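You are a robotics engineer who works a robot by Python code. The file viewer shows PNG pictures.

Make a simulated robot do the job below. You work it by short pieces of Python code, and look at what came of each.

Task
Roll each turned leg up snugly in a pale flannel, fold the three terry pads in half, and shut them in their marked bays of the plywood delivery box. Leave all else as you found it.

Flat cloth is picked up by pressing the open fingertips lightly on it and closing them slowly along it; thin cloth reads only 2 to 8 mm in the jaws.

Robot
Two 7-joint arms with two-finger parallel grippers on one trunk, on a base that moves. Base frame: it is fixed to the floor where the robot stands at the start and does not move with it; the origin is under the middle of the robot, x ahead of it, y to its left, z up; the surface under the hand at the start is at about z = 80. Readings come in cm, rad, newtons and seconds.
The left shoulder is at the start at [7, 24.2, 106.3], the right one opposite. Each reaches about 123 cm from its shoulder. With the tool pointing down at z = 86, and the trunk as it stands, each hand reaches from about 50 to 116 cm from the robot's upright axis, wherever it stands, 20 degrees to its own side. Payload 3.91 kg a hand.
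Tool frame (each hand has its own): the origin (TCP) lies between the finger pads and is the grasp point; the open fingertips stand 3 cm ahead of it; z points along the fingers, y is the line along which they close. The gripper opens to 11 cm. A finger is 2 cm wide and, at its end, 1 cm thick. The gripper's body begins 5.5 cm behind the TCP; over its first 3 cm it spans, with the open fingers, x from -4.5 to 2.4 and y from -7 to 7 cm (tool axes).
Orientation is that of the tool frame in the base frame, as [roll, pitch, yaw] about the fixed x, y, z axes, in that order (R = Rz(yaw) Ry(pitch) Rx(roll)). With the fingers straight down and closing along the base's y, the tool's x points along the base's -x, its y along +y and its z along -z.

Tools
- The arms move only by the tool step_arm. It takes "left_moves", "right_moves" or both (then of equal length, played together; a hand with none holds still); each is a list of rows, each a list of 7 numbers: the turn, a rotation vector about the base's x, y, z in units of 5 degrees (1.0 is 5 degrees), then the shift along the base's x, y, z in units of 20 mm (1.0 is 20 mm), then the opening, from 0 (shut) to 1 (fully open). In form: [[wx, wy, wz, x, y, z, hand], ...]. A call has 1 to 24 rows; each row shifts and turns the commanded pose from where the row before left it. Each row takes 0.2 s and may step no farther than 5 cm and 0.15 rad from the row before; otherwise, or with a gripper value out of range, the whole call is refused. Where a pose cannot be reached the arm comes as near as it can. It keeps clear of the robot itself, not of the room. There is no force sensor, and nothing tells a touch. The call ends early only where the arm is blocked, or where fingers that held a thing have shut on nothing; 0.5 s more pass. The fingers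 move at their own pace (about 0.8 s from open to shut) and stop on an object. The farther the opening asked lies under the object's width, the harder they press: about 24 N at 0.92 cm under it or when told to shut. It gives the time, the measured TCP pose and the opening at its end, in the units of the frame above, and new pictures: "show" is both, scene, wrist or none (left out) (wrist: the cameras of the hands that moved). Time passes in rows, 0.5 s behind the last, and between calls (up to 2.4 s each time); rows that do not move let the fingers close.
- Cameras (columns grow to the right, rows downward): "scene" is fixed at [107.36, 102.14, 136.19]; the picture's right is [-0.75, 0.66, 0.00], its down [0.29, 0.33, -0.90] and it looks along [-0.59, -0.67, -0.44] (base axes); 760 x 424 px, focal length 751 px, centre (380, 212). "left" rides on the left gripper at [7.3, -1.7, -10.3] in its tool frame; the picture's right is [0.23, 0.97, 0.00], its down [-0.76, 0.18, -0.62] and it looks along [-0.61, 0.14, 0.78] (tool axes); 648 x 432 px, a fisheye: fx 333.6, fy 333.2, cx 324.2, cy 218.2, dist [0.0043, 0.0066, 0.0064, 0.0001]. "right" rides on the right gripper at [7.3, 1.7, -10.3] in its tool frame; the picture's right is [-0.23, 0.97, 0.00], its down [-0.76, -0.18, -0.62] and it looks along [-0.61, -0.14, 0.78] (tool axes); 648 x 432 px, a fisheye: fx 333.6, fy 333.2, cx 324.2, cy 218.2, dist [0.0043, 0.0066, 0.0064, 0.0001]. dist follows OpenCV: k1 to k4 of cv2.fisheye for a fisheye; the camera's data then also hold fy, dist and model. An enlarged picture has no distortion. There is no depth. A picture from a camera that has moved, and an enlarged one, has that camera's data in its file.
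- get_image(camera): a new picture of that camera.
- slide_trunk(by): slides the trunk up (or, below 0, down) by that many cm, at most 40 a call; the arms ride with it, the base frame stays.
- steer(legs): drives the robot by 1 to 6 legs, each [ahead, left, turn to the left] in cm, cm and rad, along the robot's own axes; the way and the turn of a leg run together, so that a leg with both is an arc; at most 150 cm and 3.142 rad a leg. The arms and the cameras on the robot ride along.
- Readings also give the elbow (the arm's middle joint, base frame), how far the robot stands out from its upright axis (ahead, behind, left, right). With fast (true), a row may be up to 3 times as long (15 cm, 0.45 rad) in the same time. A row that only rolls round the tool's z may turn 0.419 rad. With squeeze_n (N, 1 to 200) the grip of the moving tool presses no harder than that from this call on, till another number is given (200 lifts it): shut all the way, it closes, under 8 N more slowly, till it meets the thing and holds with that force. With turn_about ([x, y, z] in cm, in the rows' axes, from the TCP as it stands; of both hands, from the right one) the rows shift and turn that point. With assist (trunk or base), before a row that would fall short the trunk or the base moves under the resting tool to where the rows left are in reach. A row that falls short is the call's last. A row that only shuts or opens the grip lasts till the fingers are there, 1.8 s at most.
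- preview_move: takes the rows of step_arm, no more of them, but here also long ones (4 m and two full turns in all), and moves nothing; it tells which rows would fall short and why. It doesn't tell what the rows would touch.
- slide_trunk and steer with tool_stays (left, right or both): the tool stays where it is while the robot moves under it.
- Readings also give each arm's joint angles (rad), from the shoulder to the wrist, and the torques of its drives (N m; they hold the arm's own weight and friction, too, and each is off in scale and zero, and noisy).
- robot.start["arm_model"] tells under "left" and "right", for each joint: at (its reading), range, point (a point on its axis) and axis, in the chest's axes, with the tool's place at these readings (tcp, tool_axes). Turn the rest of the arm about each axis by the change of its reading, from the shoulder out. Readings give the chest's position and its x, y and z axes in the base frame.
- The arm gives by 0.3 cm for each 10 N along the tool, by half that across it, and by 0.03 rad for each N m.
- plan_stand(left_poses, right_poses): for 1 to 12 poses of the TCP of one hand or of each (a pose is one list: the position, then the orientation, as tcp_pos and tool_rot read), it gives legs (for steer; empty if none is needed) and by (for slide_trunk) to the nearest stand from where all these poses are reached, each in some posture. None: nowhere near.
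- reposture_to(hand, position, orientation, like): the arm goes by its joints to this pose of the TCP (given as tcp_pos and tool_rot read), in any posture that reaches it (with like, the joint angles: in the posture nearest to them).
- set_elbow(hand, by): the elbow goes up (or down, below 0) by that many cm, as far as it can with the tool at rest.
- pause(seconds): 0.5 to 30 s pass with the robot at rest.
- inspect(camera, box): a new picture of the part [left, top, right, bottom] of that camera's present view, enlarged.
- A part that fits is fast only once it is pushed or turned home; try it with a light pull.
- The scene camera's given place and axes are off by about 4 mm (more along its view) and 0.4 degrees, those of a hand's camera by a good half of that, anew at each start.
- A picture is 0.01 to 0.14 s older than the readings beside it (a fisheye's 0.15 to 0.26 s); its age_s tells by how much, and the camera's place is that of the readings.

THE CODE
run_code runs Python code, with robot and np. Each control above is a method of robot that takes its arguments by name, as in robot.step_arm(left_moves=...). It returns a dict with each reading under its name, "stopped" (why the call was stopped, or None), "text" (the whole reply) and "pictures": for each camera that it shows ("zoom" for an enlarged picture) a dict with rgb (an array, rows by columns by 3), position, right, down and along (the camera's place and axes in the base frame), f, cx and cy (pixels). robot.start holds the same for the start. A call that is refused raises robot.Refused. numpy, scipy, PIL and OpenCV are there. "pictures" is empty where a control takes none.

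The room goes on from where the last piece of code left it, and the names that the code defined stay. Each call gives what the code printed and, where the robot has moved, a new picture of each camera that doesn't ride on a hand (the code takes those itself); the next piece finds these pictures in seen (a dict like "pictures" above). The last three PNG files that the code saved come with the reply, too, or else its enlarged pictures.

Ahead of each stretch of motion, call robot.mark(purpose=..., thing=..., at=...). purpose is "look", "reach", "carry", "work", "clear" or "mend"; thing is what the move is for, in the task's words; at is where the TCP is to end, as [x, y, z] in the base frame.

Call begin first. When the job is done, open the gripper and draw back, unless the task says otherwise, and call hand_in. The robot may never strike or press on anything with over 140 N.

Request:
begin()

```text
The code runs in /workdir/runs/start0.
time_s: 0.0
left_tcp_pos: [47.83, 69.79, 108.05]
left_tool_rot: [-3.14, -0.003, 3.142]
left_opening: 11.0
left_joint angles: [0.564, 2.056, -0.487, 1.965, 1.993, -1.529, 0.14]
left_joint torques: [8.51, 33.65, 23.32, -5.82, 0.16, -0.08, -0.05]
left_elbow: [-2.9, 72.9, 128.1]
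right_tcp_pos: [63.68, 7.5, 111.86]
right_tool_rot: [-3.14, -0.002, -3.142]
right_opening: 11.0
right_joint angles: [1.916, 0.4, -1.484, 1.847, -1.206, 1.688, -1.658]
right_joint torques: [40.19, -0.38, 22.48, -11.42, 0.03, 0.55, 0.25]
right_elbow: [55.1, -41.9, 124.0]
trunk travel left (down, up): [-50.8, 43.2]
robot x, y, heading: [0.08, 0.19, -0.0]
stands out: [68.0, 27.0, 82.0, 49.0]
chest position: [0.71, 0.43, 106.26]
chest axes: [[1.0, -0.0002, -0.0067], [0.0002, 1.0, -0.0041], [0.0067, 0.0041, 1.0]]
at 0 s; pictures: scene
```

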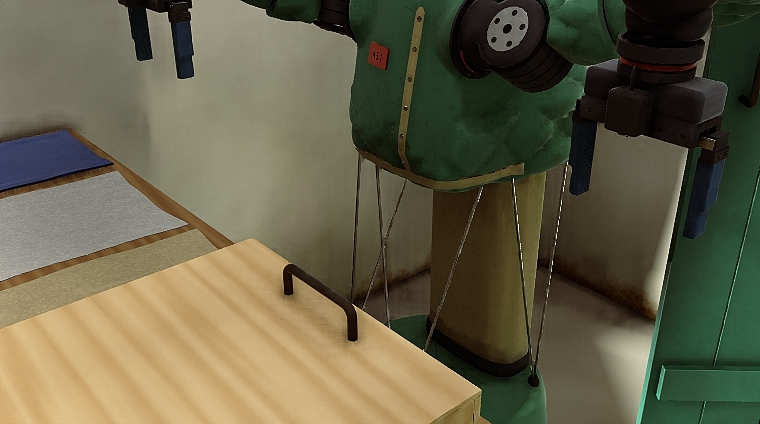

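```python
import numpy as np, cv2
from PIL import Image
print(robot.start.keys())
print(robot.start['arm_model'])
def save(p,name):
    Image.fromarray(p['rgb']).save(name)
P={}
for c in ['left','right','scene']:
    r=robot.get_image(camera=c)
    p=r['pictures'][c]; P[c]=p
    print({k:v for k,v in p.items() if k!='rgb'})
    save(p,c+'.png')
print(r['text'])
```

```text
dict_keys(['stopped', 'text', 'time_s', 'left_tcp_pos', 'left_tool_rot', 'left_opening', 'left_joint angles', 'left_joint torques', 'left_elbow', 'right_tcp_pos', 'right_tool_rot', 'right_opening', 'right_joint angles', 'right_joint torques', 'right_elbow', 'trunk travel left (down, up)', 'robot x, y, heading', 'stands out', 'chest position', 'chest axes', 'pictures', 'arm_model'])
{'left': {'at': [0.56426, 2.05652, -0.48747, 1.96542, 1.99282, -1.52891, 0.13945], 'range': [[-1.15192, 2.96706], [-0.40143, 2.56563], [-2.56563, 2.56563], [0.03491, 2.51327], [-2.86234, 2.86234], [-2.00713, 2.00713], [-3.00197, 3.00197]], 'point': [[6.29, 15.15, 0.18], [6.29, 23.81, 0.21], [2.19, 38.14, 6.64], [-3.77, 72.36, 22.13], [12.56, 73.49, 23.15], [46.17, 68.81, 22.05], [46.22, 68.84, 16.55]], 'axis': [[0.0, -1.0, -0.0041], [0.8414, -0.0022, 0.5404], [0.2523, -0.8827, -0.3964], [0.028, 0.4162, -0.9089], [-0.9899, 0.138, 0.0327], [-0.1383, -0.9904, -0.007], [-0.0101, -0.0057, 0.9999]], 'slides': [False, False, False, False, False, False, False], 'tcp': [46.36, 68.92, 3.05], 'tool_axes': [[-0.9999, -0.0006, -0.0101], [-0.0007, 1.0, 0.0057], [0.0101, 0.0057, -0.9999]]}, 'right': {'at': [1.91655, 0.4002, -1.48283, 1.84726, -1.20567, 1.68843, -1.65841], 'range': [[-1.15192, 2.96706], [-0.40143, 2.56563], [-2.56563, 2.56563], [0.03491, 2.51327], [-2.86234, 2.86234], [-2.00713, 2.00713], [-3.00197, 3.00197]], 'point': [[6.29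, -16.02, 0.05], [6.29, -24.69, 0.01], [20.31, -31.03, 5.15], [54.27, -42.42, 17.94], [59.06, -27.1, 21.3], [61.96, 6.45, 25.56], [62.02, 6.49, 20.06]], 'axis': [[0.0, -1.0, -0.0041], [0.3452, 0.0039, -0.9385], [0.8644, -0.3909, 0.3164], [-0.376, -0.0847, 0.9227], [0.0853, 0.9884, 0.1255], [-0.9961, 0.0874, -0.011], [0.0116, 0.0073, -0.9999]], 'slides': [False, False, False, False, False, False, False], 'tcp': [62.18, 6.59, 6.56], 'tool_axes': [[-0.9999, -0.0001, -0.0117], [-0.0002, 1.0, 0.0073], [0.0116, 0.0073, -0.9999]]}}
{'position': array([ 40.66,  68.05, 118.39]), 'right': array([-0.2275,  0.9737, -0.0013]), 'down': array([0.7635, 0.1793, 0.6205]), 'along': array([ 0.6044,  0.1402, -0.7843]), 'f': 333.6, 'cx': 324.2, 'cy': 218.2, 'fy': 333.2, 'dist': array([0.0043, 0.0066, 0.0064, 0.0001]), 'model': 'fisheye', 'age_s': 0.249}
{'position': array([ 56.43,   9.16, 122.13]), 'right': array([ 2.275e-01,  9.738e-01, -8.000e-04]), 'down': array([ 0.7628, -0.1777,  0.6219]), 'along': array([ 0.6054, -0.1421, -0.7832]), 'f': 333.6, 'cx': 324.2, 'cy': 218.2, 'fy': 333.2, 'dist': array([0.0043, 0.0066, 0.0064, 0.0001]), 'model': 'fisheye', 'age_s': 0.209}
{'position': array([107.36, 102.14, 136.19]), 'right': array([-0.7524,  0.6588,  0.    ]), 'down': array([ 0.2926,  0.3342, -0.8959]), 'along': array([-0.5902, -0.6741, -0.4442]), 'f': 750.9, 'cx': 380.0, 'cy': 212.0, 'age_s': 0.052}
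taken
at 0 s; pictures: left.png, right.png, scene.png
```

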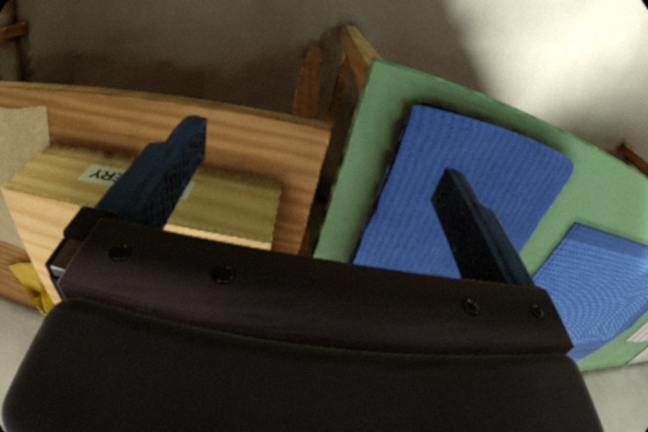

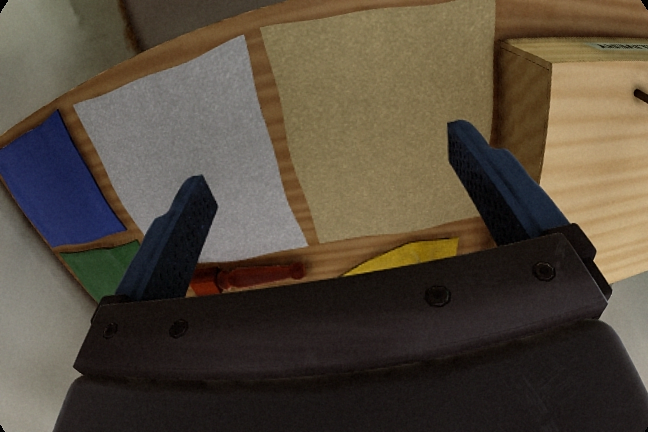

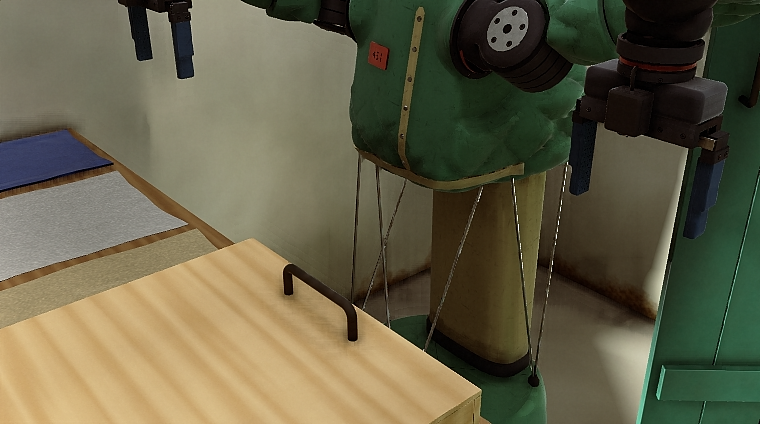

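```python
from scipy.spatial.transform import Rotation as Rot
def proj(p,X):
    X=np.asarray(X,float); d=X-p['position']
    x=d@p['right']; y=d@p['down']; z=d@p['along']
    if p.get('model')=='fisheye':
        r=np.hypot(x,y); th=np.arctan2(r,z); k=p['dist']
        td=th*(1+k[0]*th**2+k[1]*th**4+k[2]*th**6+k[3]*th**8)
        s=td/np.maximum(r,1e-9)
        return np.stack([p['cx']+p['f']*x*s,p['cy']+p['fy']*y*s],-1)
    z=np.where(z>1e-3,z,np.nan)
    return np.stack([p['cx']+p['f']*x/z,p['cy']+p.get('fy',p['f'])*y/z],-1)
def ray(p,u,v):
    a=(u-p['cx'])/p['f']; b=(v-p['cy'])/p.get('fy',p['f'])
    if p.get('model')=='fisheye':
        td=np.hypot(a,b); th=td; k=p['dist']
        for i in range(20):
            th=td/(1+k[0]*th**2+k[1]*th**4+k[2]*th**6+k[3]*th**8)
        s=np.sin(th)/max(td,1e-9)
        d=a*s*p['right']+b*s*p['down']+np.cos(th)*p['along']
    else:
        d=a*p['right']+b*p['down']+p['along']
    return d/np.linalg.norm(d)
def onz(p,u,v,z=80):
    d=ray(p,u,v); t=(z-p['position'][2])/d[2]
    return np.round(p['position']+t*d,2)
def tri(*obs):
    A=np.zeros((3,3));b=np.zeros(3)
    for p,u,v in obs:
        d=ray(p,u,v);M=np.eye(3)-np.outer(d,d);A+=M;b+=M@p['position']
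    X=np.linalg.solve(A,b)
    res=[np.linalg.norm(np.cross(X-p['position'],ray(p,u,v))) for p,u,v in obs]
    return np.round(X,2),np.round(res,2)
def ortho(p,x0,x1,y0,y1,z=80,s=8,grid=10,name=None):
    # up = +x, left = +y
    xs=x1-(np.arange(int((x1-x0)*s))+.5)/s; ys=y1-(np.arange(int((y1-y0)*s))+.5)/s
    X,Y=np.meshgrid(xs,ys,indexing='ij')
    uv=proj(p,np.stack([X,Y,np.full_like(X,z)],-1)).astype(np.float32)
    uv=np.nan_to_num(uv,nan=-10)
    im=cv2.remap(p['rgb'],uv[...,0],uv[...,1],cv2.INTER_CUBIC)
    im=np.ascontiguousarray(im)
    if grid:
        ov=im.copy()
        for x in range(int(np.ceil(x0/grid))*grid,int(x1)+1,grid):
            r=int((x1-x)*s); cv2.line(ov,(0,r),(im.shape[1],r),(255,255,255),1)
        for y in range(int(np.ceil(y0/grid))*grid,int(y1)+1,grid):
            c=int((y1-y)*s); cv2.line(ov,(c,0),(c,im.shape[0]),(255,255,255),1)
        im=cv2.addWeighted(im,.75,ov,.25,0)
        for x in range(int(np.ceil(x0/grid))*grid,int(x1)+1,grid):
            cv2.putText(im,str(x),(2,int((x1-x)*s)-2),0,.4,(255,255,0),1)
        for y in range(int(np.ceil(y0/grid))*grid,int(y1)+1,grid):
            cv2.putText(im,str(y),(int((y1-y)*s)+2,12),0,.4,(0,255,255),1)
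    if name: Image.fromarray(im).save(name)
    return im
def bright(p,g=0.7):
    q=dict(p); q['rgb']=(255*(p['rgb']/255.)**g).astype(np.uint8); return q
ortho(bright(P['left']),20,140,0,160,s=6,name='oL.png')
ortho(bright(P['right']),20,140,-80,80,s=6,name='oR.png')
ortho(bright(P['scene']),20,140,-80,80,s=6,name='oS.png')
```

```text
at 0 s; pictures: oL.png, oR.png, oS.png
```

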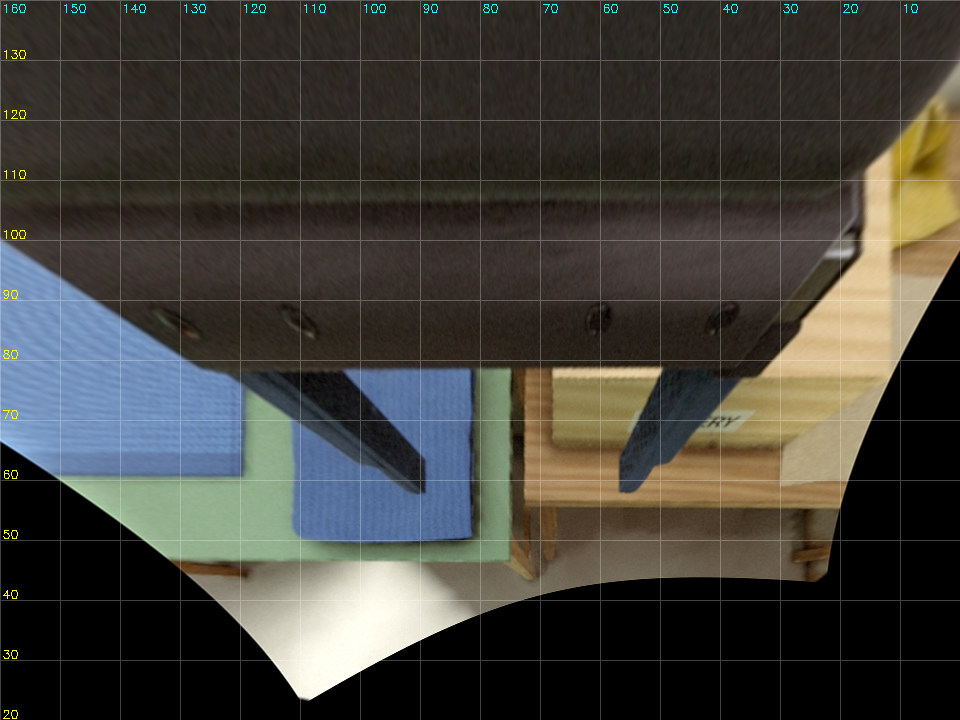

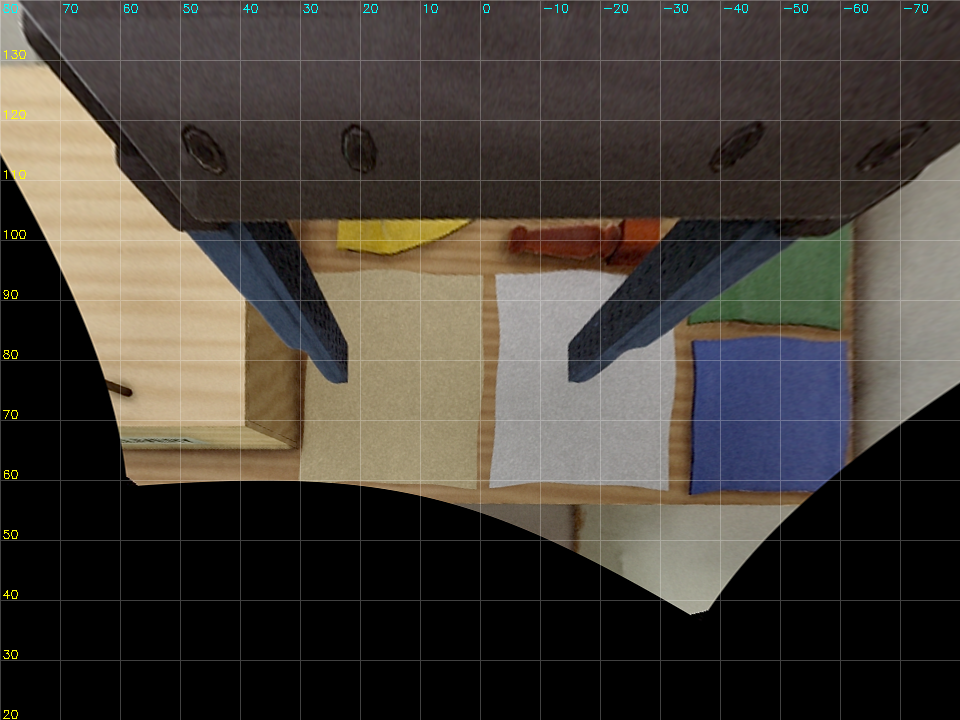

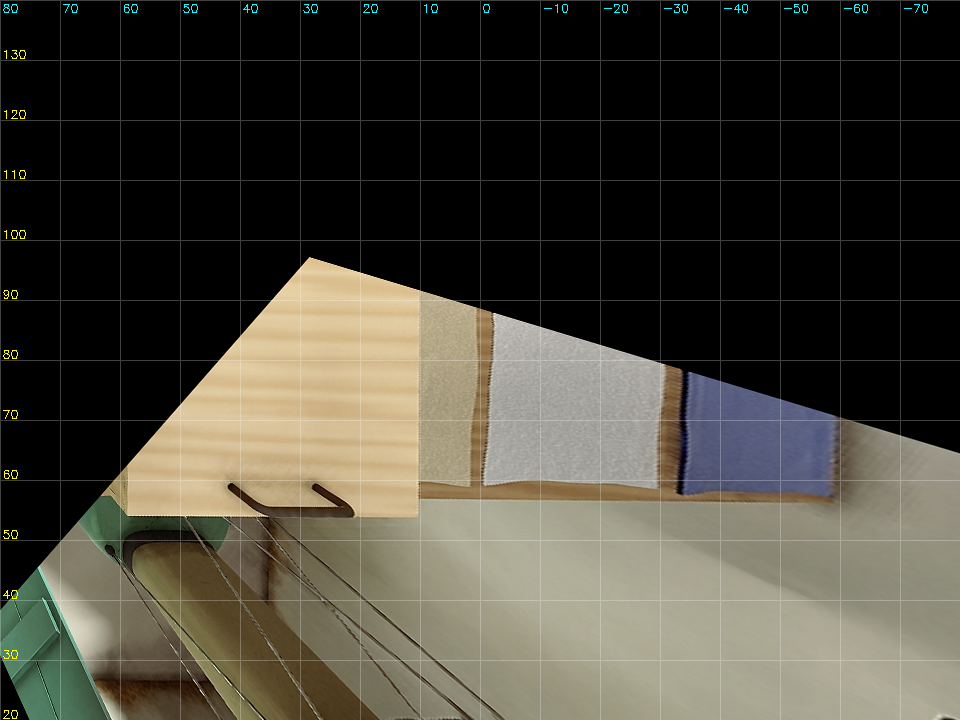

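```python
z1=robot.inspect(camera='right',box=[40,160,380,330])['pictures']['zoom']
z2=robot.inspect(camera='right',box=[440,0,648,300])['pictures']['zoom']
z3=robot.inspect(camera='left',box=[0,80,340,330])['pictures']['zoom']
for i,z in enumerate([z1,z2,z3]):
    print(z['rgb'].shape,{k:v for k,v in z.items() if k!='rgb'})
    save(bright(z,.75),f'z{i}.png')
```

```text
(648, 648, 3) {'position': array([ 56.43,   9.16, 122.13]), 'right': array([ 2.275e-01,  9.738e-01, -8.000e-04]), 'down': array([ 0.7628, -0.1777,  0.6219]), 'along': array([ 0.6054, -0.1421, -0.7832]), 'f': 476.3, 'cx': 564.2, 'cy': 268.4, 'age_s': 0.209}
(648, 648, 3) {'position': array([ 56.43,   9.16, 122.13]), 'right': array([ 2.275e-01,  9.738e-01, -8.000e-04]), 'down': array([ 0.7628, -0.1777,  0.6219]), 'along': array([ 0.6054, -0.1421, -0.7832]), 'f': 257.8, 'cx': 95.1, 'cy': 552.6, 'age_s': 0.209}
(648, 648, 3) {'position': array([ 40.66,  68.05, 118.39]), 'right': array([-0.2275,  0.9737, -0.0013]), 'down': array([0.7635, 0.1793, 0.6205]), 'along': array([ 0.6044,  0.1402, -0.7843]), 'f': 404.7, 'cx': 627.6, 'cy': 352.8, 'age_s': 0.249}
at 0 s; pictures: z0.png, z1.png, z2.png
```

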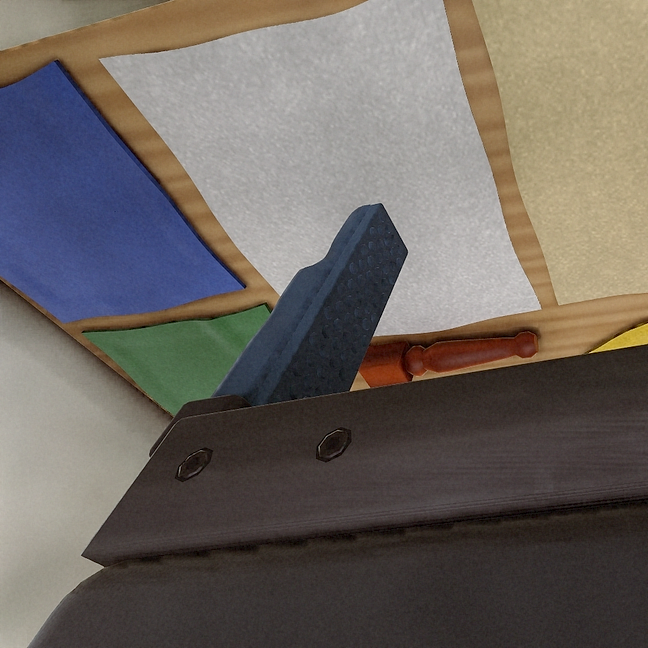

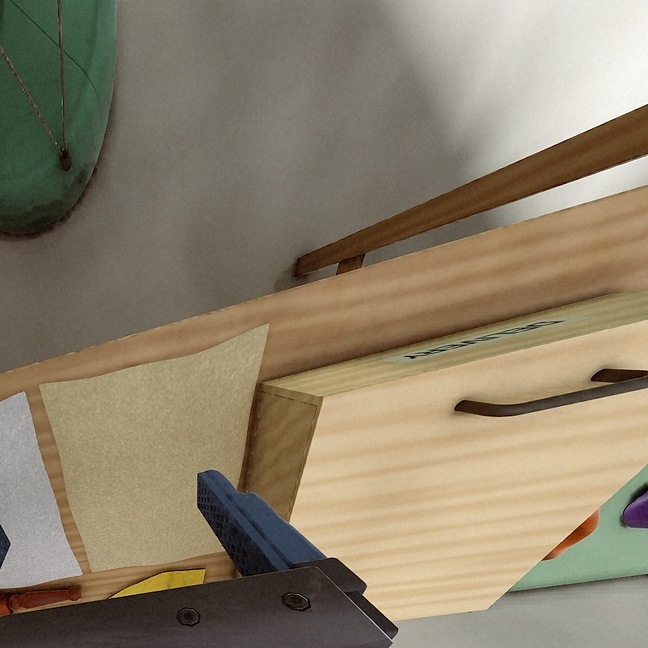

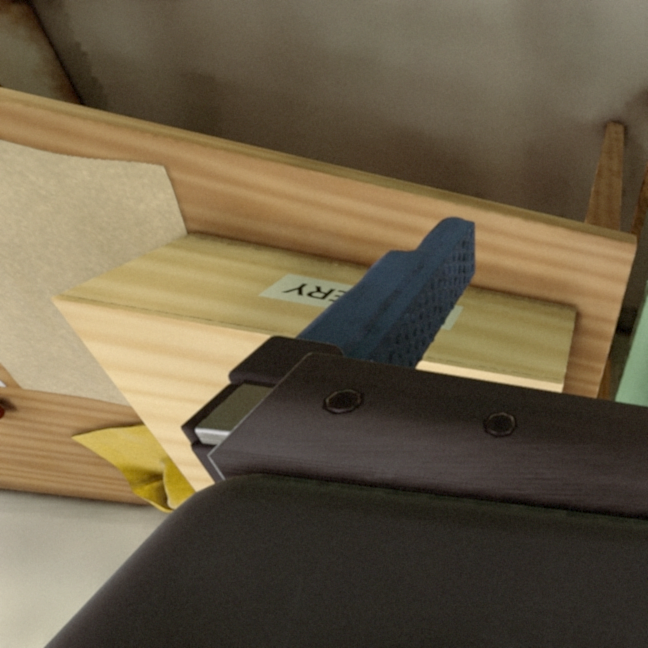

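```python
zs=robot.inspect(camera='scene',box=[230,210,500,424])['pictures']['zoom']
save(zs,'zs.png'); print(zs['rgb'].shape)
print('lid FR',tri((P['scene'],251,238),(P['right'],551,63),(P['left'],3,186)))
print('lid FR',tri((P['scene'],251,238),(z2,323,397),(z3,53,298)))
print('lid FL',tri((P['scene'],481,390),(z3,562,386)))
print('box bottom FR',tri((z2,262,383),(z3,188,234)))
print('handle foot R',tri((P['scene'],288,293),(z2,460,408)))
print('handle foot L',tri((P['scene'],352,339),(z2,596,376)))
print('beige corner',tri((z2,269,323),(z3,163,166)))
print('grey near corner R',tri((P['scene'],116,171),(z1,99,59)))
```

```text
(424, 760, 3)
lid FR (array([65.41, 30.28, 92.15]), array([0.17, 0.13, 0.11]))
lid FR (array([65.41, 30.24, 92.32]), array([0.24, 0.16, 0.19]))
lid FL (array([65.7 , 68.07, 92.21]), array([0.14, 0.14]))
box bottom FR (array([65.15, 30.18, 80.71]), array([0.01, 0.01]))
handle foot R (array([69.57, 44.07, 92.48]), array([0.09, 0.09]))
handle foot L (array([69.46, 54.96, 92.4 ]), array([0.19, 0.19]))
beige corner (array([58.94, 30.23, 80.26]), array([0.02, 0.02]))
grey near corner R (array([ 58.12, -31.88,  79.1 ]), array([0.35, 0.35]))
at 0 s; pictures: zs.png
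```

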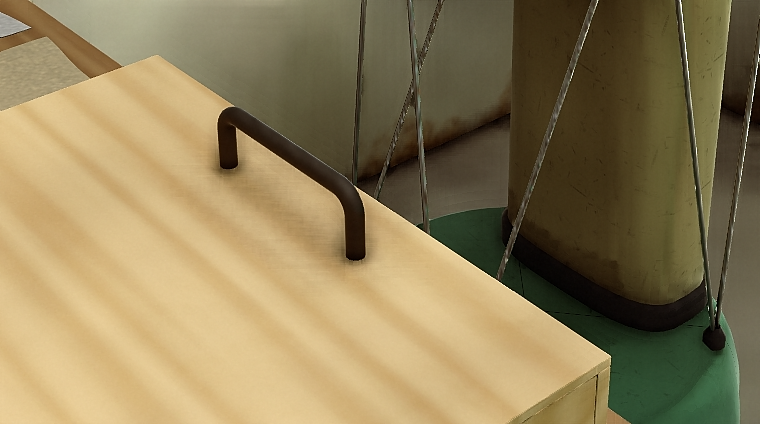

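```python
print('far left corner',onz(z2,489,609,92.3), 'far edge',onz(z2,400,619,92.3))
print('left cam far right',onz(z3,196,490,92.3))
def onx(p,u,v,x):
    d=ray(p,u,v); t=(x-p['position'][0])/d[0]; return np.round(p['position']+t*d,2)
def ony(p,u,v,y):
    d=ray(p,u,v); t=(y-p['position'][1])/d[1]; return np.round(p['position']+t*d,2)
print('bar',onx(zs,285,142,69.5),onx(zs,285,133,69.5),onx(zs,285,151,69.5))
print('feet',onx(zs,228,165,69.5),onx(zs,356,257,69.5), onx(zs,346,245,69.5),onx(zs,366,245,69.5))
print('lid thickness',ony(zs,598,366,68.1),ony(zs,598,374,68.1))
print('table far edge',onz(z3,20,493,80),onz(z3,130,505,80))

def Rm(rpy): return Rot.from_euler('xyz',rpy).as_matrix()
DOWN=np.array([[-1,0,0],[0,1,0],[0,0,-1.]])
def Rx(a): return Rot.from_euler('x',a,degrees=True).as_matrix()
def Ry(a): return Rot.from_euler('y',a,degrees=True).as_matrix()
def Rz(a): return Rot.from_euler('z',a,degrees=True).as_matrix()
def ori(yaw=0,pitch=0,roll=0):
    # pitch>0: fingers lean forward (+x) before yaw is applied
    return Rz(yaw)@Ry(-pitch)@Rx(roll)@DOWN
S={'last':robot.start}
CMD={h:[np.array(robot.start[h+'_tcp_pos'],float),Rm(robot.start[h+'_tool_rot']),1.0] for h in('left','right')}
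def sync(h=None):
    for k in ([h] if h else ['left','right']):
        CMD[k][0]=np.array(S['last'][k+'_tcp_pos'],float); CMD[k][1]=Rm(S['last'][k+'_tool_rot'])
def brief(r=None,hands=('left','right')):
    r=r or S['last']
    for h in hands:
        e=np.array(r[h+'_tcp_pos'])-CMD[h][0]
        er=np.degrees(Rot.from_matrix(Rm(r[h+'_tool_rot'])@CMD[h][1].T).as_rotvec())
        print(h,'pos',np.round(r[h+'_tcp_pos'],2),'err',np.round(e,2),'rerr',np.round(er,1),'open',r[h+'_opening'],'q',np.round(r[h+'_joint angles'],2),'elb',r[h+'_elbow'])
    print('t',r['time_s'],'stopped',r['stopped'],'chest',r['chest position'],'base',r['robot x, y, heading'])
def rows_from(h,poses,start=None):
    p,R,o=start or CMD[h]; rows=[]
    for q,Q,g in poses:
        w=Rot.from_matrix(Q@R.T).as_rotvec()
        rows.append([*map(float,np.degrees(w)/5),*map(float,(np.array(q)-p)/2),float(np.clip(g,0,1))]); p=np.array(q,float);R=Q
    return rows
def path(h,wps,v=4.0,w=0.13,n=None,blend=3.0,ease=True,start=None):
    """wps: list of (pos,R or None,opening or None) -> list of poses, one per row, rounded corners"""
    p,R,o=start or CMD[h]
    K=[(np.array(p,float),R,o)]
    for wp in wps:
        wp=list(wp)+[None]*(3-len(wp))
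        K.append((np.array(wp[0],float) if wp[0] is not None else K[-1][0], wp[1] if wp[1] is not None else K[-1][1], wp[2] if wp[2] is not None else K[-1][2]))
    T=[0]
    for a,b in zip(K[:-1],K[1:]):
        T.append(T[-1]+max(np.linalg.norm(b[0]-a[0])/v,np.linalg.norm(Rot.from_matrix(b[1]@a[1].T).as_rotvec())/w,1e-3))
    T=np.array(T)
    def at(t):
        t=min(max(t,0),T[-1]); i=min(np.searchsorted(T,t,side='right')-1,len(K)-2); f=(t-T[i])/(T[i+1]-T[i])
        a,b=K[i],K[i+1]
        return a[0]+f*(b[0]-a[0]),Rot.from_rotvec(f*Rot.from_matrix(b[1]@a[1].T).as_rotvec()).as_matrix()@a[1],a[2]+f*(b[2]-a[2])
    def sm(t):
        hw=min(blend/v,t,T[-1]-t); q,Q,g=at(t)
        if hw>1e-6: q=np.mean([at(t+s)[0] for s in np.linspace(-hw,hw,11)],0)
        return q,Q,g
    N=n or int(np.ceil(T[-1]+(1.0 if ease else 0)))
    wt=np.ones(N)
    if ease and N>=3: wt[0]=.55; wt[-1]=.45
    ts=np.cumsum(wt)/wt.sum()*T[-1]
    return [sm(t) for t in ts]
def hold(h,n,o=None,start=None):
    p,R,g=start or CMD[h]; return [(p.copy(),R,g if o is None else o)]*n
def play(left=None,right=None,show=None,quiet=False,**kw):
    L={'left':left,'right':right}; N=max(len(v) for v in L.values() if v)
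    for h in L:
        if L[h]: L[h]=list(L[h])+[L[h][-1]]*(N-len(L[h]))
    nc=int(np.ceil(N/24)); sz=int(np.ceil(N/nc))
    for i in range(0,N,sz):
        a={h+'_moves':rows_from(h,L[h][i:i+sz]) for h in L if L[h]}
        if show and i+sz>=N: a['show']=show
        r=robot.step_arm(**a,**kw); S['last']=r
        for h in L:
            if L[h]: q=L[h][i:i+sz][-1]; CMD[h]=[np.array(q[0],float),q[1],q[2]]
        if r['stopped']:
            print('STOPPED',r['text']); break
    if not quiet: brief(r,[h for h in L if L[h]])
    return r
def prev(left=None,right=None):
    a={}
    for h,v in (('left',left),('right',right)):
        if v:
            if len(v)>24: v=[v[int(round(i))] for i in np.linspace(0,len(v)-1,24)]
            a[h+'_moves']=rows_from(h,v)
    r=robot.preview_move(**a); print(r['text']); return r
PIC={}
def shot(c,key=None):
    p=robot.get_image(camera=c)['pictures'][c]
    if key: PIC[key]=p
    return p
def zoom(c,box,key=None):
    p=robot.inspect(camera=c,box=[int(b) for b in box])['pictures']['zoom']
    if key: PIC[key]=p
    return p
pr=path('right',[((88,-14,113),ori(0,10))])
prev(right=pr)
```

```text
far left corner [107.95  69.29  92.3 ] far edge [107.63  55.24  92.3 ]
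left cam far right [91.05 29.89 92.3 ]
bar [69.5  49.26 96.26] [69.5  49.3  96.81] [69.5  49.23 95.71]
feet [69.5  43.85 92.28] [69.5  54.86 92.19] [69.5  54.08 92.49] [69.5  55.66 93.34]
lid thickness [66.31 68.1  91.94] [66.27 68.1  91.46]
table far edge [122.56 -17.17  80.  ] [122.51  -1.11  80.  ]
every row is in reach
at 0 s; pictures: scene
```

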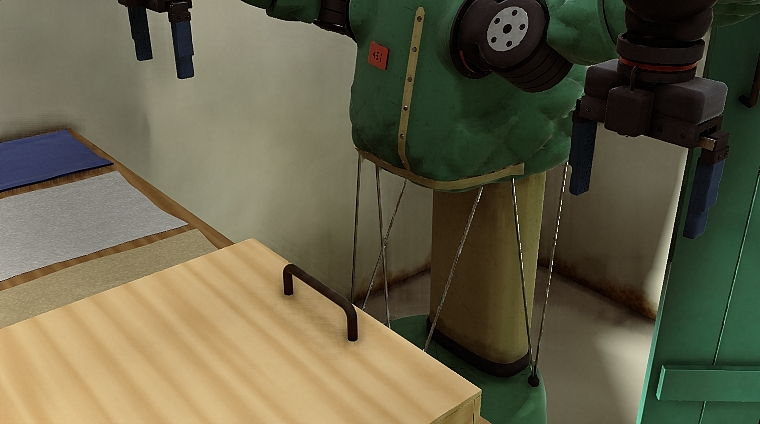

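```python
robot.mark(purpose='reach',thing='turned leg',at=[88,-14,113])
play(right=pr)
p=shot('right','r1'); save(bright(p,.75),'a.png')
ortho(bright(p),50,135,-75,50,s=8,name='b.png')
```

```text
right pos [ 87.82 -14.13 113.19] err [-0.18 -0.13  0.19] rerr [ 0.1 -0.2 -0.2] open 11.0 q [ 1.88  0.59 -1.54  1.49 -1.47  1.67 -2.23] elb [51.7, -51.3, 120.8]
t 3.2 stopped None chest [0.76, 0.31, 106.31] base [0.08, 0.19, -0.0]
at 3 s; pictures: scene, a.png, b.png
```

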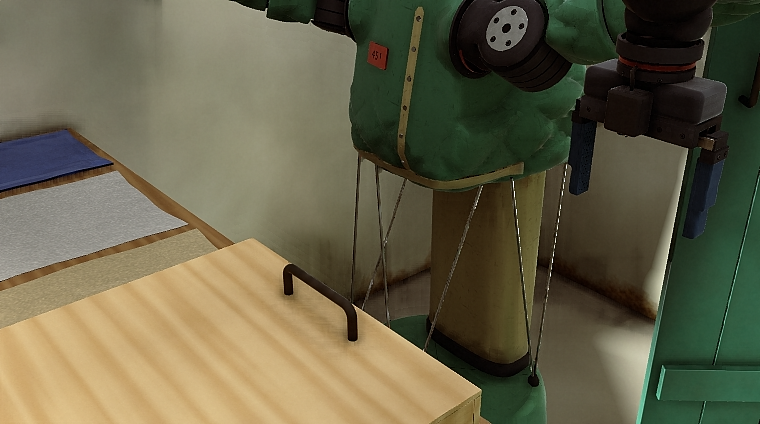

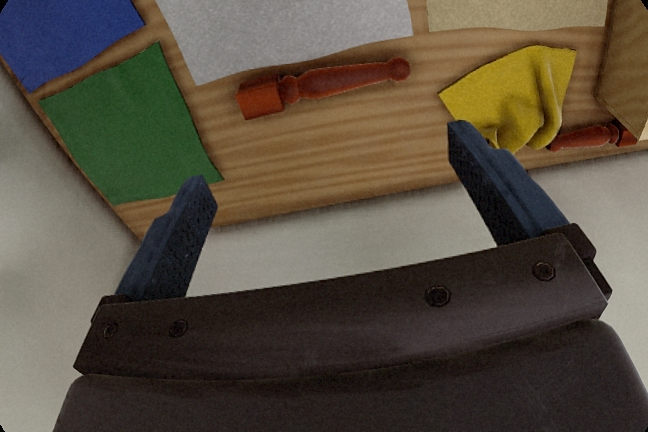

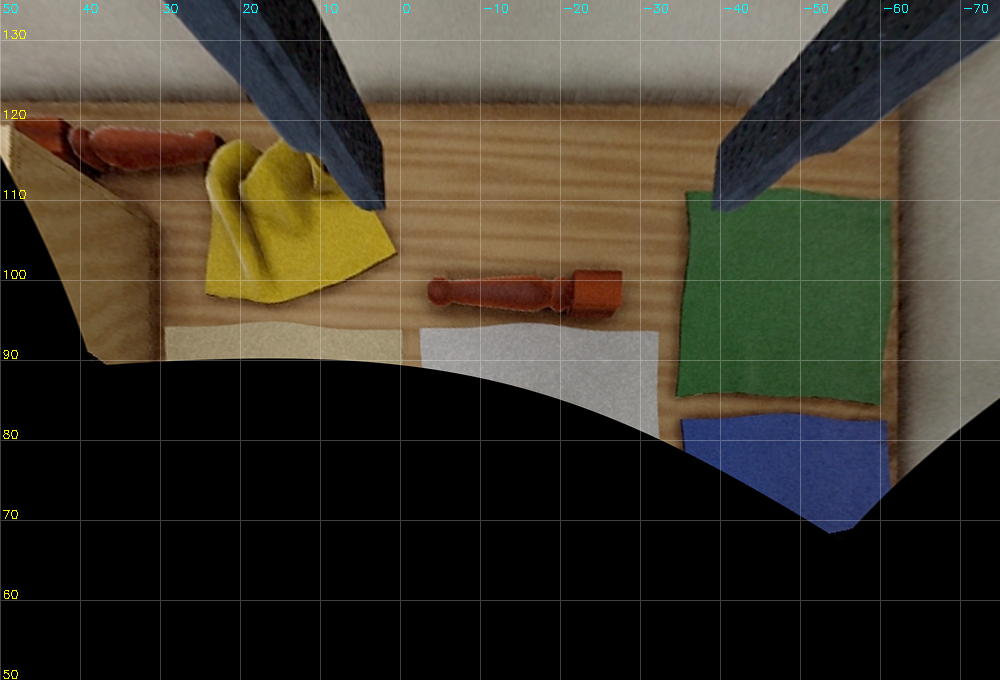

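```python
a=zoom('right',[225,30,425,150],'legA'); save(bright(a,.7),'a.png')
b=zoom('right',[430,20,648,180],'yel'); save(bright(b,.7),'b.png')
c=zoom('right',[540,100,648,170],'legB'); save(bright(c,.7),'c.png')
```

```text
at 3 s; pictures: a.png, b.png, c.png
```

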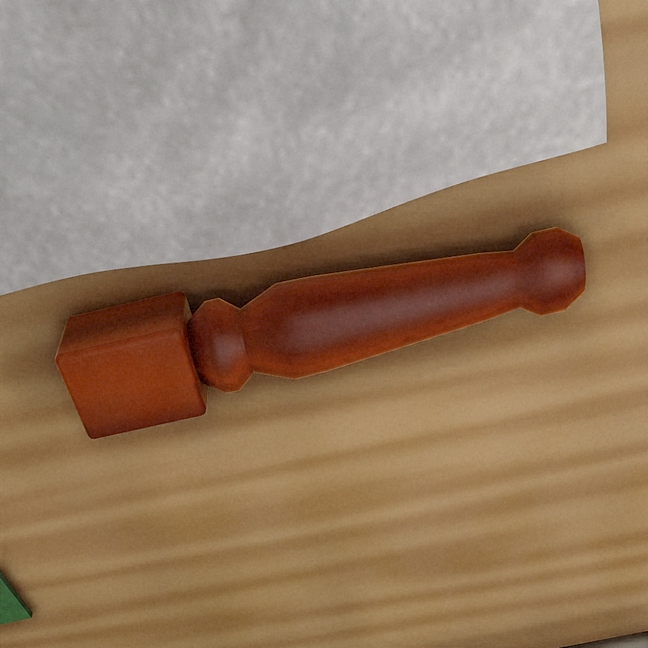

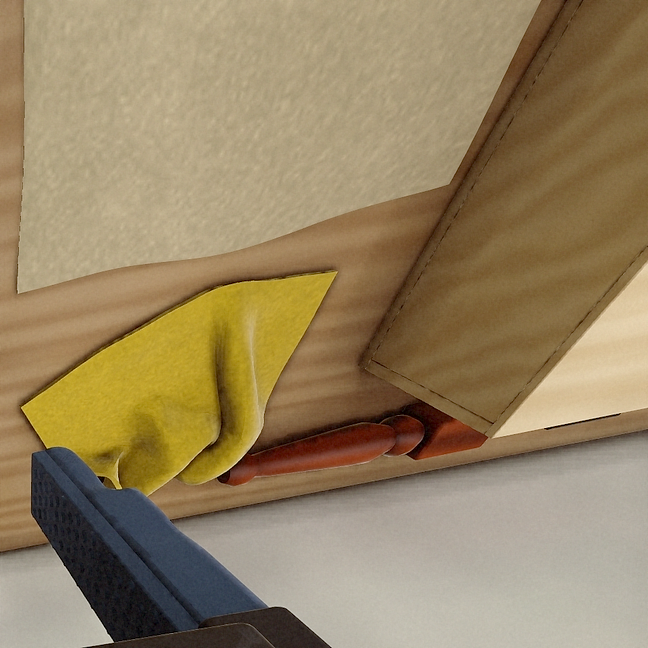

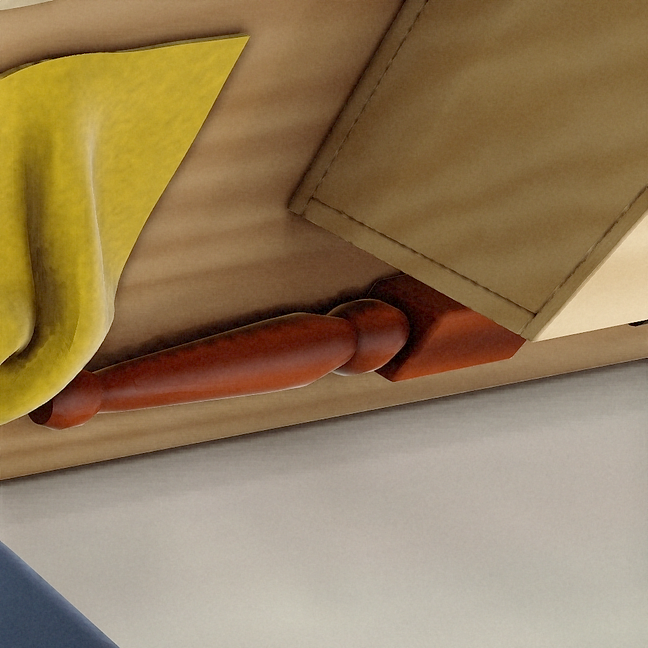

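```python
r1=PIC['r1']
print('grey far-left corner',tri((a,607,143),(z1,541,309)))
print('beige far-right corner',tri((b,18,293),(z1,556,304)))
print('yellow corner',tri((b,338,271),(z2,205,569)))
print('yellow corner2',tri((b,21,408),(z3,73,438)))
print('foot ball centre',tri((a,551,270),(z1,526,344)))
print('block top corner',tri((a,186,322),(z1,403,356)))
for zt in (84,84.4):
    print([onz(a,*uv,zt) for uv in [(54,357),(186,322),(207,413),(90,439)]])
print('block bottom',onz(a,68,318,80),onz(a,183,292,80))
print('axis',[onz(a,*uv,81.9) for uv in [(586,262),(551,270),(515,280),(290,330),(222,345)]])
print('dia',[np.linalg.norm(onz(a,*u,82)-onz(a,*v,82)) for u,v in [((280,283),(300,378)),((510,252),(520,308)),((545,228),(553,314)),((216,298),(232,391))]])
print('box far bottom',onz(c,288,209,80),'top',onz(c,528,340,92.3), ony(c,528,340,30.2))
print('legB',[onz(c,*uv,81.9) for uv in [(42,410),(70,400),(320,350),(372,335)]], onz(c,398,381,84.3),onz(c,515,358,84.3))
print('hinge',onz(b,575,424,92.3),onz(b,620,414,92.3))
```

```text
grey far-left corner (array([93.89, -2.5 , 80.6 ]), array([0.04, 0.04]))
beige far-right corner (array([93.45, -0.45, 80.81]), array([0.09, 0.09]))
yellow corner (array([97.85, 23.59, 81.08]), array([0.01, 0.01]))
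yellow corner2 (array([103.55,   0.47,  80.28]), array([0.04, 0.04]))
foot ball centre (array([97.46, -5.26, 82.45]), array([0.03, 0.03]))
block top corner (array([ 95.66, -20.51,  82.85]), array([0.07, 0.07]))
[array([ 95.16, -26.15,  84.  ]), array([ 95.11, -20.32,  84.  ]), array([ 99.2 , -20.78,  84.  ]), array([ 99.1 , -26.27,  84.  ])]
[array([ 94.99, -26.01,  84.4 ]), array([ 94.94, -20.24,  84.4 ]), array([ 98.99, -20.7 ,  84.4 ]), array([ 98.89, -26.12,  84.4 ])]
block bottom [ 95.35 -26.2   80.  ] [ 95.52 -20.84  80.  ]
axis [array([97.72, -3.73, 81.9 ]), array([97.69, -5.18, 81.9 ]), array([97.73, -6.7 , 81.9 ]), array([ 97.47, -16.49,  81.9 ]), array([ 97.38, -19.57,  81.9 ])]
dia [np.float64(4.315611196574596), np.float64(2.4617270360460384), np.float64(3.6734860827285045), np.float64(4.2525404172094525)]
box far bottom [107.27  30.49  80.  ] top [107.41  30.72  92.3 ] [107.07  30.2   92.66]
legB [array([115.42,  21.05,  81.9 ]), array([115.1 ,  22.39,  81.9 ]), array([115.14,  34.73,  81.9 ]), array([114.82,  37.01,  81.9 ])] [116.2   37.24  84.3 ] [116.19  42.5   84.3 ]
hinge [107.77  36.26  92.3 ] [107.66  38.86  92.3 ]
at 3 s; pictures: none, as the robot has not moved
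```

```python
g=zoom('scene',[520,0,760,250],'grip')
im=np.ascontiguousarray(bright(g,.55)['rgb'])
T=np.array(S['last']['left_tcp_pos']);R=Rm(S['last']['left_tool_rot'])
def drawbox(im,p,T,R,lo,hi,col):
    import itertools
    C=np.array(list(itertools.product(*zip(lo,hi))),float)
    uv=proj(p,T+C@R.T)
    for i in range(8):
        for j in range(i):
            if (C[i]!=C[j]).sum()==1 and np.isfinite(uv[[i,j]]).all(): cv2.line(im,tuple(np.round(uv[i]).astype(int)),tuple(np.round(uv[j]).astype(int)),col,1)
im0=im.copy()
drawbox(im,g,T,R,(-4.5,-7,-8.5),(2.4,7,-5.5),(255,0,0))
drawbox(im,g,T,R,(-1,5.5,-5.5),(1,6.5,3),(255,255,0))
drawbox(im,g,T,R,(-1,-6.5,-5.5),(1,-5.5,3),(255,255,0))
drawbox(im,g,T,R,(6.3,-2.7,-11.3),(8.3,-.7,-9.3),(0,255,255))
Image.fromarray(cv2.resize(np.hstack([im0[:,150:620],im[:,150:620]]),None,fx=1.6,fy=1.6,interpolation=cv2.INTER_CUBIC)).save('a.png')
# right fingers closeup
f=zoom('right',[80,100,260,330]); save(bright(f,.5),'b.png')
f=zoom('right',[420,100,620,300]); save(bright(f,.5),'c.png')
```

```text
at 3 s; pictures: a.png, b.png, c.png
```

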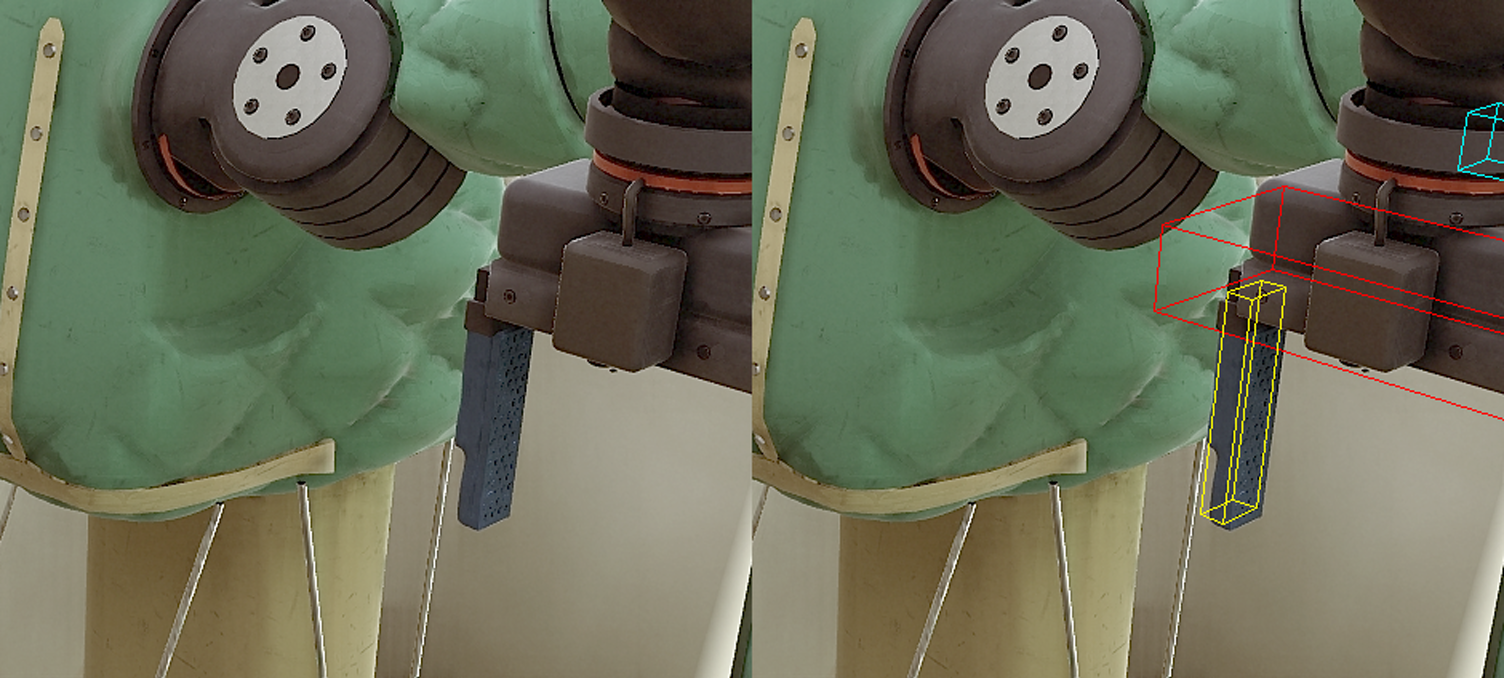

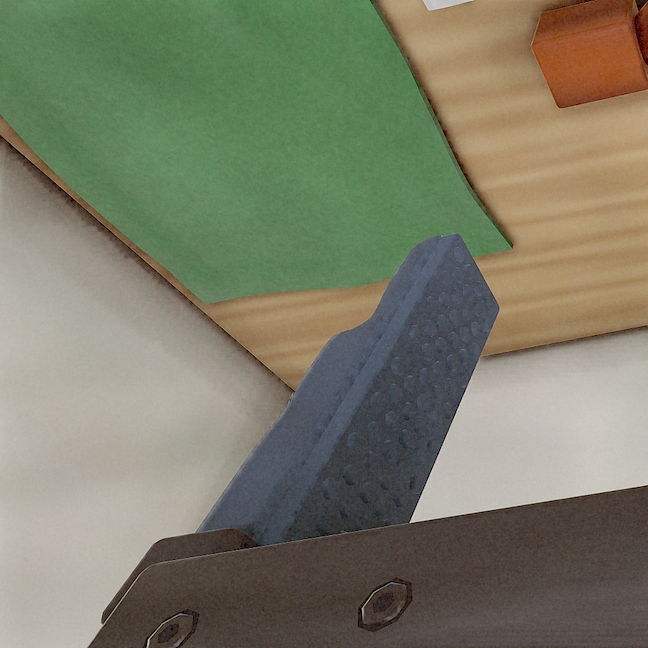

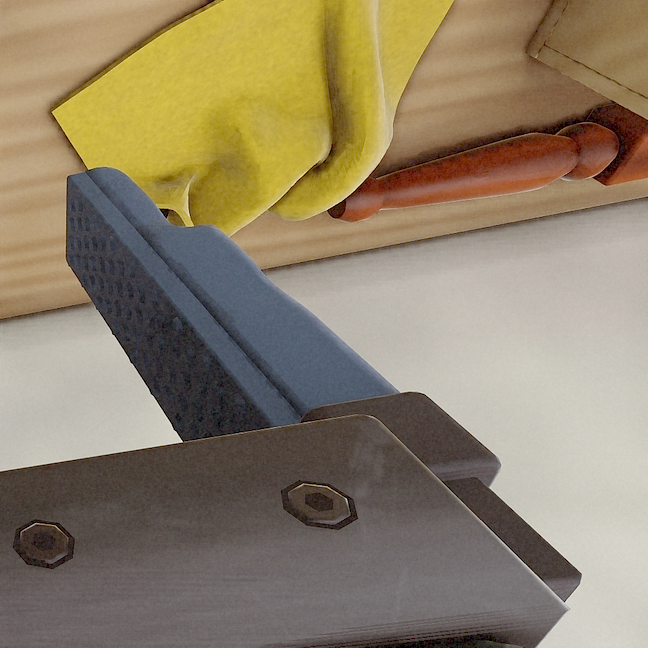

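```python
AM=robot.start['arm_model']
def fk(h,q,full=False):
    m=AM[h]; R=np.eye(3); t=np.zeros(3); pts=[];axs=[]
    for i in range(7):
        a=np.array(m['axis'][i]);a=a/np.linalg.norm(a); p=np.array(m['point'][i])
        pts.append(R@p+t); axs.append(R@a)
        Ri=Rot.from_rotvec(a*(q[i]-m['at'][i])).as_matrix()
        t=t+R@(p-Ri@p); R=R@Ri
    T=R@np.array(m['tcp'])+t; Q=R@np.array(m['tool_axes']).T
    return (T,Q,np.array(pts),np.array(axs)) if full else (T,Q)
def chest(r=None):
    r=r or S['last']; return np.array(r['chest position']),np.array(r['chest axes']).T
def ik(h,q0,pos,R,c=None,it=60,mid=0.0):
    cp,cR=c or chest(); tp=cR.T@(np.array(pos)-cp); tR=cR.T@R
    rg=np.array(AM[h]['range']); q=np.array(q0,float)
    for k in range(it):
        T,Q,pts,axs=fk(h,q,True)
        e=np.r_[(tp-T)/30,Rot.from_matrix(tR@Q.T).as_rotvec()]
        if np.linalg.norm(e)<2e-4: break
        J=np.vstack([np.cross(axs,T-pts).T/30,axs.T])
        m=np.minimum(q-rg[:,0],rg[:,1]-q); W=np.diag(np.clip(m/0.4,0.02,1))
        dq=W@J.T@np.linalg.solve(J@W@J.T+1e-3*np.eye(6),e)
        dq*=min(1,.3/np.abs(dq).max()); q=np.clip(q+dq,rg[:,0]+.02,rg[:,1]-.02)
    T,Q,pts,axs=fk(h,q,True)
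    return q,np.linalg.norm(tp-T),cp+pts@cR.T
def trace(h,wps,c=None,q0=None):
    q=np.array(q0 if q0 is not None else S['last'][h+'_joint angles']); cp,cR=c or chest()
    T,Q=fk(h,q); st=[cp+cR@T,cR@Q,1]
    for wp in wps:
        worst=0
        for p,R,o in path(h,[wp],start=st,v=3,w=.1,ease=False):
            q,e,pts=ik(h,q,p,R,c); worst=max(worst,e)
        st=[np.array(wp[0],float),wp[1],1]
        print(h,np.round(wp[0]),'err %.1f'%worst,np.round(q,2),'elbow',np.round(pts[3]))
    return q
T,Q=fk('right',S['last']['right_joint angles']);cp,cR=chest();print(cp+cR@T)
def rollR(yaw,tilt):  # closing along x, whole hand tilted about base y; tilt>0: fingers point forward
    return Ry(-tilt)@ori(yaw)
for dx,dz in[(12,0),(12,15)]:
    c=(np.array([.7+dx,.3,106.3+dz]),cR); print('---',dx,dz)
    trace('right',[((97,-17,84),rollR(-90,0)),((82,-17,84),rollR(-90,0)),((92,-27,83),ori(0)),((79,-27,86),ori(0,45)),((82,-17,84),rollR(-90,-45)),((78,-17,84),rollR(-90,45)),((68,-17,84),rollR(-90,-45)),((64,-17,84),rollR(-90,45)),((92,4,83),ori(0)),((82,15,84),rollR(-90,-45)),((68,15,84),rollR(-90,-45)),((64,15,84),rollR(-90,45))],c)
    trace('left',[((115,33,105),rollR(-90,0)),((115,33,84),rollR(-90,-10)),((115,33,105),rollR(-90,0)),((82,16,84),rollR(-90,0)),((92,-8,83),ori(0)),((79,-8,86),ori(0,45)),((69.5,49,98),rollR(90,0)),((100,49,129),rollR(90,60)),((118,49,129),rollR(90,80))],c)
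```

```text
[ 87.08694375 -14.65762993 113.74878609]
--- 12 0
right [ 97 -17  84] err 0.0 [ 1.62  0.65 -1.7   1.58 -1.54  1.47 -0.65] elbow [ 64. -54. 108.]
right [ 82 -17  84] err 0.0 [ 1.63  0.81 -1.71  1.98 -1.57  1.47 -0.41] elbow [ 59. -61. 108.]
right [ 92 -27  83] err 0.0 [ 1.62  0.85 -1.71  1.73 -1.56  1.46 -2.27] elbow [ 57. -63. 108.]
right [ 79 -27  86] err 0.0 [ 1.58  1.14 -1.75  2.35 -2.46  1.23 -1.74] elbow [ 45. -72. 106.]
right [ 82 -17  84] err 0.0 [ 1.52  0.67 -1.66  1.61 -0.97  1.9  -0.55] elbow [ 64. -55. 104.]
right [ 78 -17  84] err 0.0 [ 1.47  0.93 -1.67  2.35 -2.53  1.41 -0.04] elbow [ 54. -66. 102.]
right [ 68 -17  84] err 0.0 [ 1.47  0.82 -1.62  1.98 -0.95  1.79 -0.35] elbow [ 59. -61. 102.]
right [ 64 -17  84] err 7.8 [ 1.48  0.98 -1.76  2.49 -2.61  1.59  0.13] elbow [ 52. -67. 103.]
right [92  4 83] err 5.5 [ 1.67  0.37 -1.79  1.58 -1.48  1.39 -1.95] elbow [ 71. -40. 111.]
right [82 15 84] err 0.0 [ 1.64  0.14 -1.85  1.33 -0.73  1.67 -0.46] elbow [ 73. -28. 109.]
right [68 15 84] err 0.0 [ 1.66  0.22 -1.85  1.7  -0.73  1.46 -0.27] elbow [ 72. -33. 110.]
right [64 15 84] err 0.0 [ 2.16 -0.11 -2.17  2.26 -2.1   1.28  0.93] elbow [ 65. -16. 134.]
left [115  33 105] err 11.9 [-1.13  2.55  1.06  0.89  2.04 -1.54 -1.25] elbow [ 62.  52. 125.]
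left [115  33  84] err 21.6 [-1.13  2.55  0.75  0.9   2.31 -1.38 -1.33] elbow [ 62.  52. 124.]
left [115  33 105] err 19.7 [-1.13  2.55  1.06  0.89  2.04 -1.54 -1.25] elbow [ 62.  52. 125.]
left [82 16 84] err 8.4 [-1.11  2.47  0.92  1.97  1.79 -1.12 -0.44] elbow [ 60.  55. 124.]
left [92 -8 83] err 24.3 [-1.13  2.55  1.09  1.66  1.86 -1.14  1.24] elbow [ 62.  52. 125.]
left [79 -8 86] err 22.6 [-1.13  2.55  1.11  2.19  0.85 -1.38  2.06] elbow [ 62.  52. 125.]
left [70. 49. 98.] err 15.6 [-1.    1.7   1.18  2.12  1.72 -1.68  2.25] elbow [ 29.  77. 111.]
left [100  49 129] err 0.0 [-0.97  2.03  1.39  1.64  1.29 -1.01  2.21] elbow [ 42.  71. 121.]
left [118  49 129] err 0.0 [-1.09  2.26  1.29  1.28  1.   -0.51  2.4 ] elbow [ 52.  64. 123.]
--- 12 15
right [ 97 -17  84] err 0.0 [ 1.45  0.63 -1.74  1.52 -1.66  1.33 -0.66] elbow [ 65. -53. 115.]
right [ 82 -17  84] err 0.0 [ 1.45  0.78 -1.78  1.91 -1.75  1.33 -0.41] elbow [ 60. -60. 116.]
right [ 92 -27  83] err 0.0 [ 1.49  0.81 -1.83  1.66 -1.66  1.27 -2.27] elbow [ 59. -61. 117.]
right [ 79 -27  86] err 0.0 [ 1.4   1.09 -1.88  2.25 -2.77  1.13 -1.59] elbow [ 47. -71. 115.]
right [ 82 -17  84] err 0.0 [ 1.29  0.63 -1.61  1.52 -1.17  1.85 -0.63] elbow [ 63. -53. 109.]
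right [ 78 -17  84] err 0.0 [ 1.19  0.9  -1.69  2.24 -2.82  1.33 -0.01] elbow [ 53. -65. 107.]
right [ 68 -17  84] err 0.0 [ 1.2   0.78 -1.57  1.88 -1.19  1.76 -0.43] elbow [ 57. -60. 106.]
right [ 64 -17  84] err 0.9 [ 1.8   0.61 -2.55  2.49 -2.84  1.39  0.73] elbow [ 64. -54. 129.]
right [92  4 83] err 0.5 [ 1.9   0.07 -2.48  1.52 -1.03  0.78 -2.09] elbow [ 71. -26. 136.]
right [82 15 84] err 0.0 [ 1.78 -0.13 -2.5   1.23 -0.24  1.38 -0.9 ] elbow [ 72. -15. 130.]
right [68 15 84] err 0.0 [ 1.89 -0.12 -2.48  1.61 -0.21  1.1  -0.83] elbow [ 71. -16. 135.]
right [64 15 84] err 0.0 [ 2.07 -0.38 -2.44  2.16 -2.27  1.14  1.24] elbow [ 64.  -2. 143.]
left [115  33 105] err 14.3 [-1.13  2.55  0.83  0.98  2.17 -1.29 -1.25] elbow [ 62.  52. 139.]
left [115  33  84] err 30.2 [-1.13  2.55  0.6   0.93  2.42 -1.16 -1.36] elbow [ 62.  53. 138.]
left [115  33 105] err 27.6 [-1.13  2.55  0.83  0.98  2.17 -1.29 -1.25] elbow [ 62.  52. 139.]
left [82 16 84] err 11.8 [-1.13  2.55  0.69  1.92  1.7  -0.83 -0.38] elbow [ 62.  52. 138.]
left [92 -8 83] err 31.8 [-1.13  2.55  0.93  1.67  1.77 -0.93  1.3 ] elbow [ 62.  52. 139.]
left [79 -8 86] err 30.3 [-1.13  2.55  0.91  2.18  0.62 -1.35  2.29] elbow [ 62.  52. 139.]
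left [70. 49. 98.] err 25.3 [-0.73  1.76  0.55  2.14  1.59 -1.34  2.25] elbow [ 29.  77. 128.]
left [100  49 129] err 0.0 [-0.74  2.03  0.82  1.78  1.15 -0.7   2.48] elbow [ 39.  71. 139.]
left [118  49 129] err 0.0 [-1.12  2.23  1.06  1.39  0.54 -0.4   2.94] elbow [ 52.  65. 135.]
at 3 s; pictures: none, as the robot has not moved
```

```python
robot.mark(purpose='reach',thing='turned leg',at=[100.8,-14,113])
r=robot.steer(legs=[[13,0,0]]); S['last']=r; sync(); brief(); print(r['stands out'])
p=shot('right','r2'); save(bright(p,.75),'a.png')
p=shot('left','l2'); save(bright(p,.75),'b.png')
```

```text
left pos [ 60.65  69.76 108.16] err [0. 0. 0.] rerr [0. 0. 0.] open 11.0 q [ 0.57  2.06 -0.5   1.96  2.   -1.53  0.13] elb [9.9, 72.8, 128.2]
right pos [100.56 -14.18 113.36] err [0. 0. 0.] rerr [0. 0. 0.] open 11.0 q [ 1.88  0.59 -1.54  1.5  -1.47  1.68 -2.23] elb [64.5, -51.4, 120.9]
t 5.0 stopped None chest [13.63, 0.3, 106.3] base [12.76, -0.05, -0.0]
[91.0, 27.0, 82.0, 60.0]
at 5 s; pictures: scene, a.png, b.png
```

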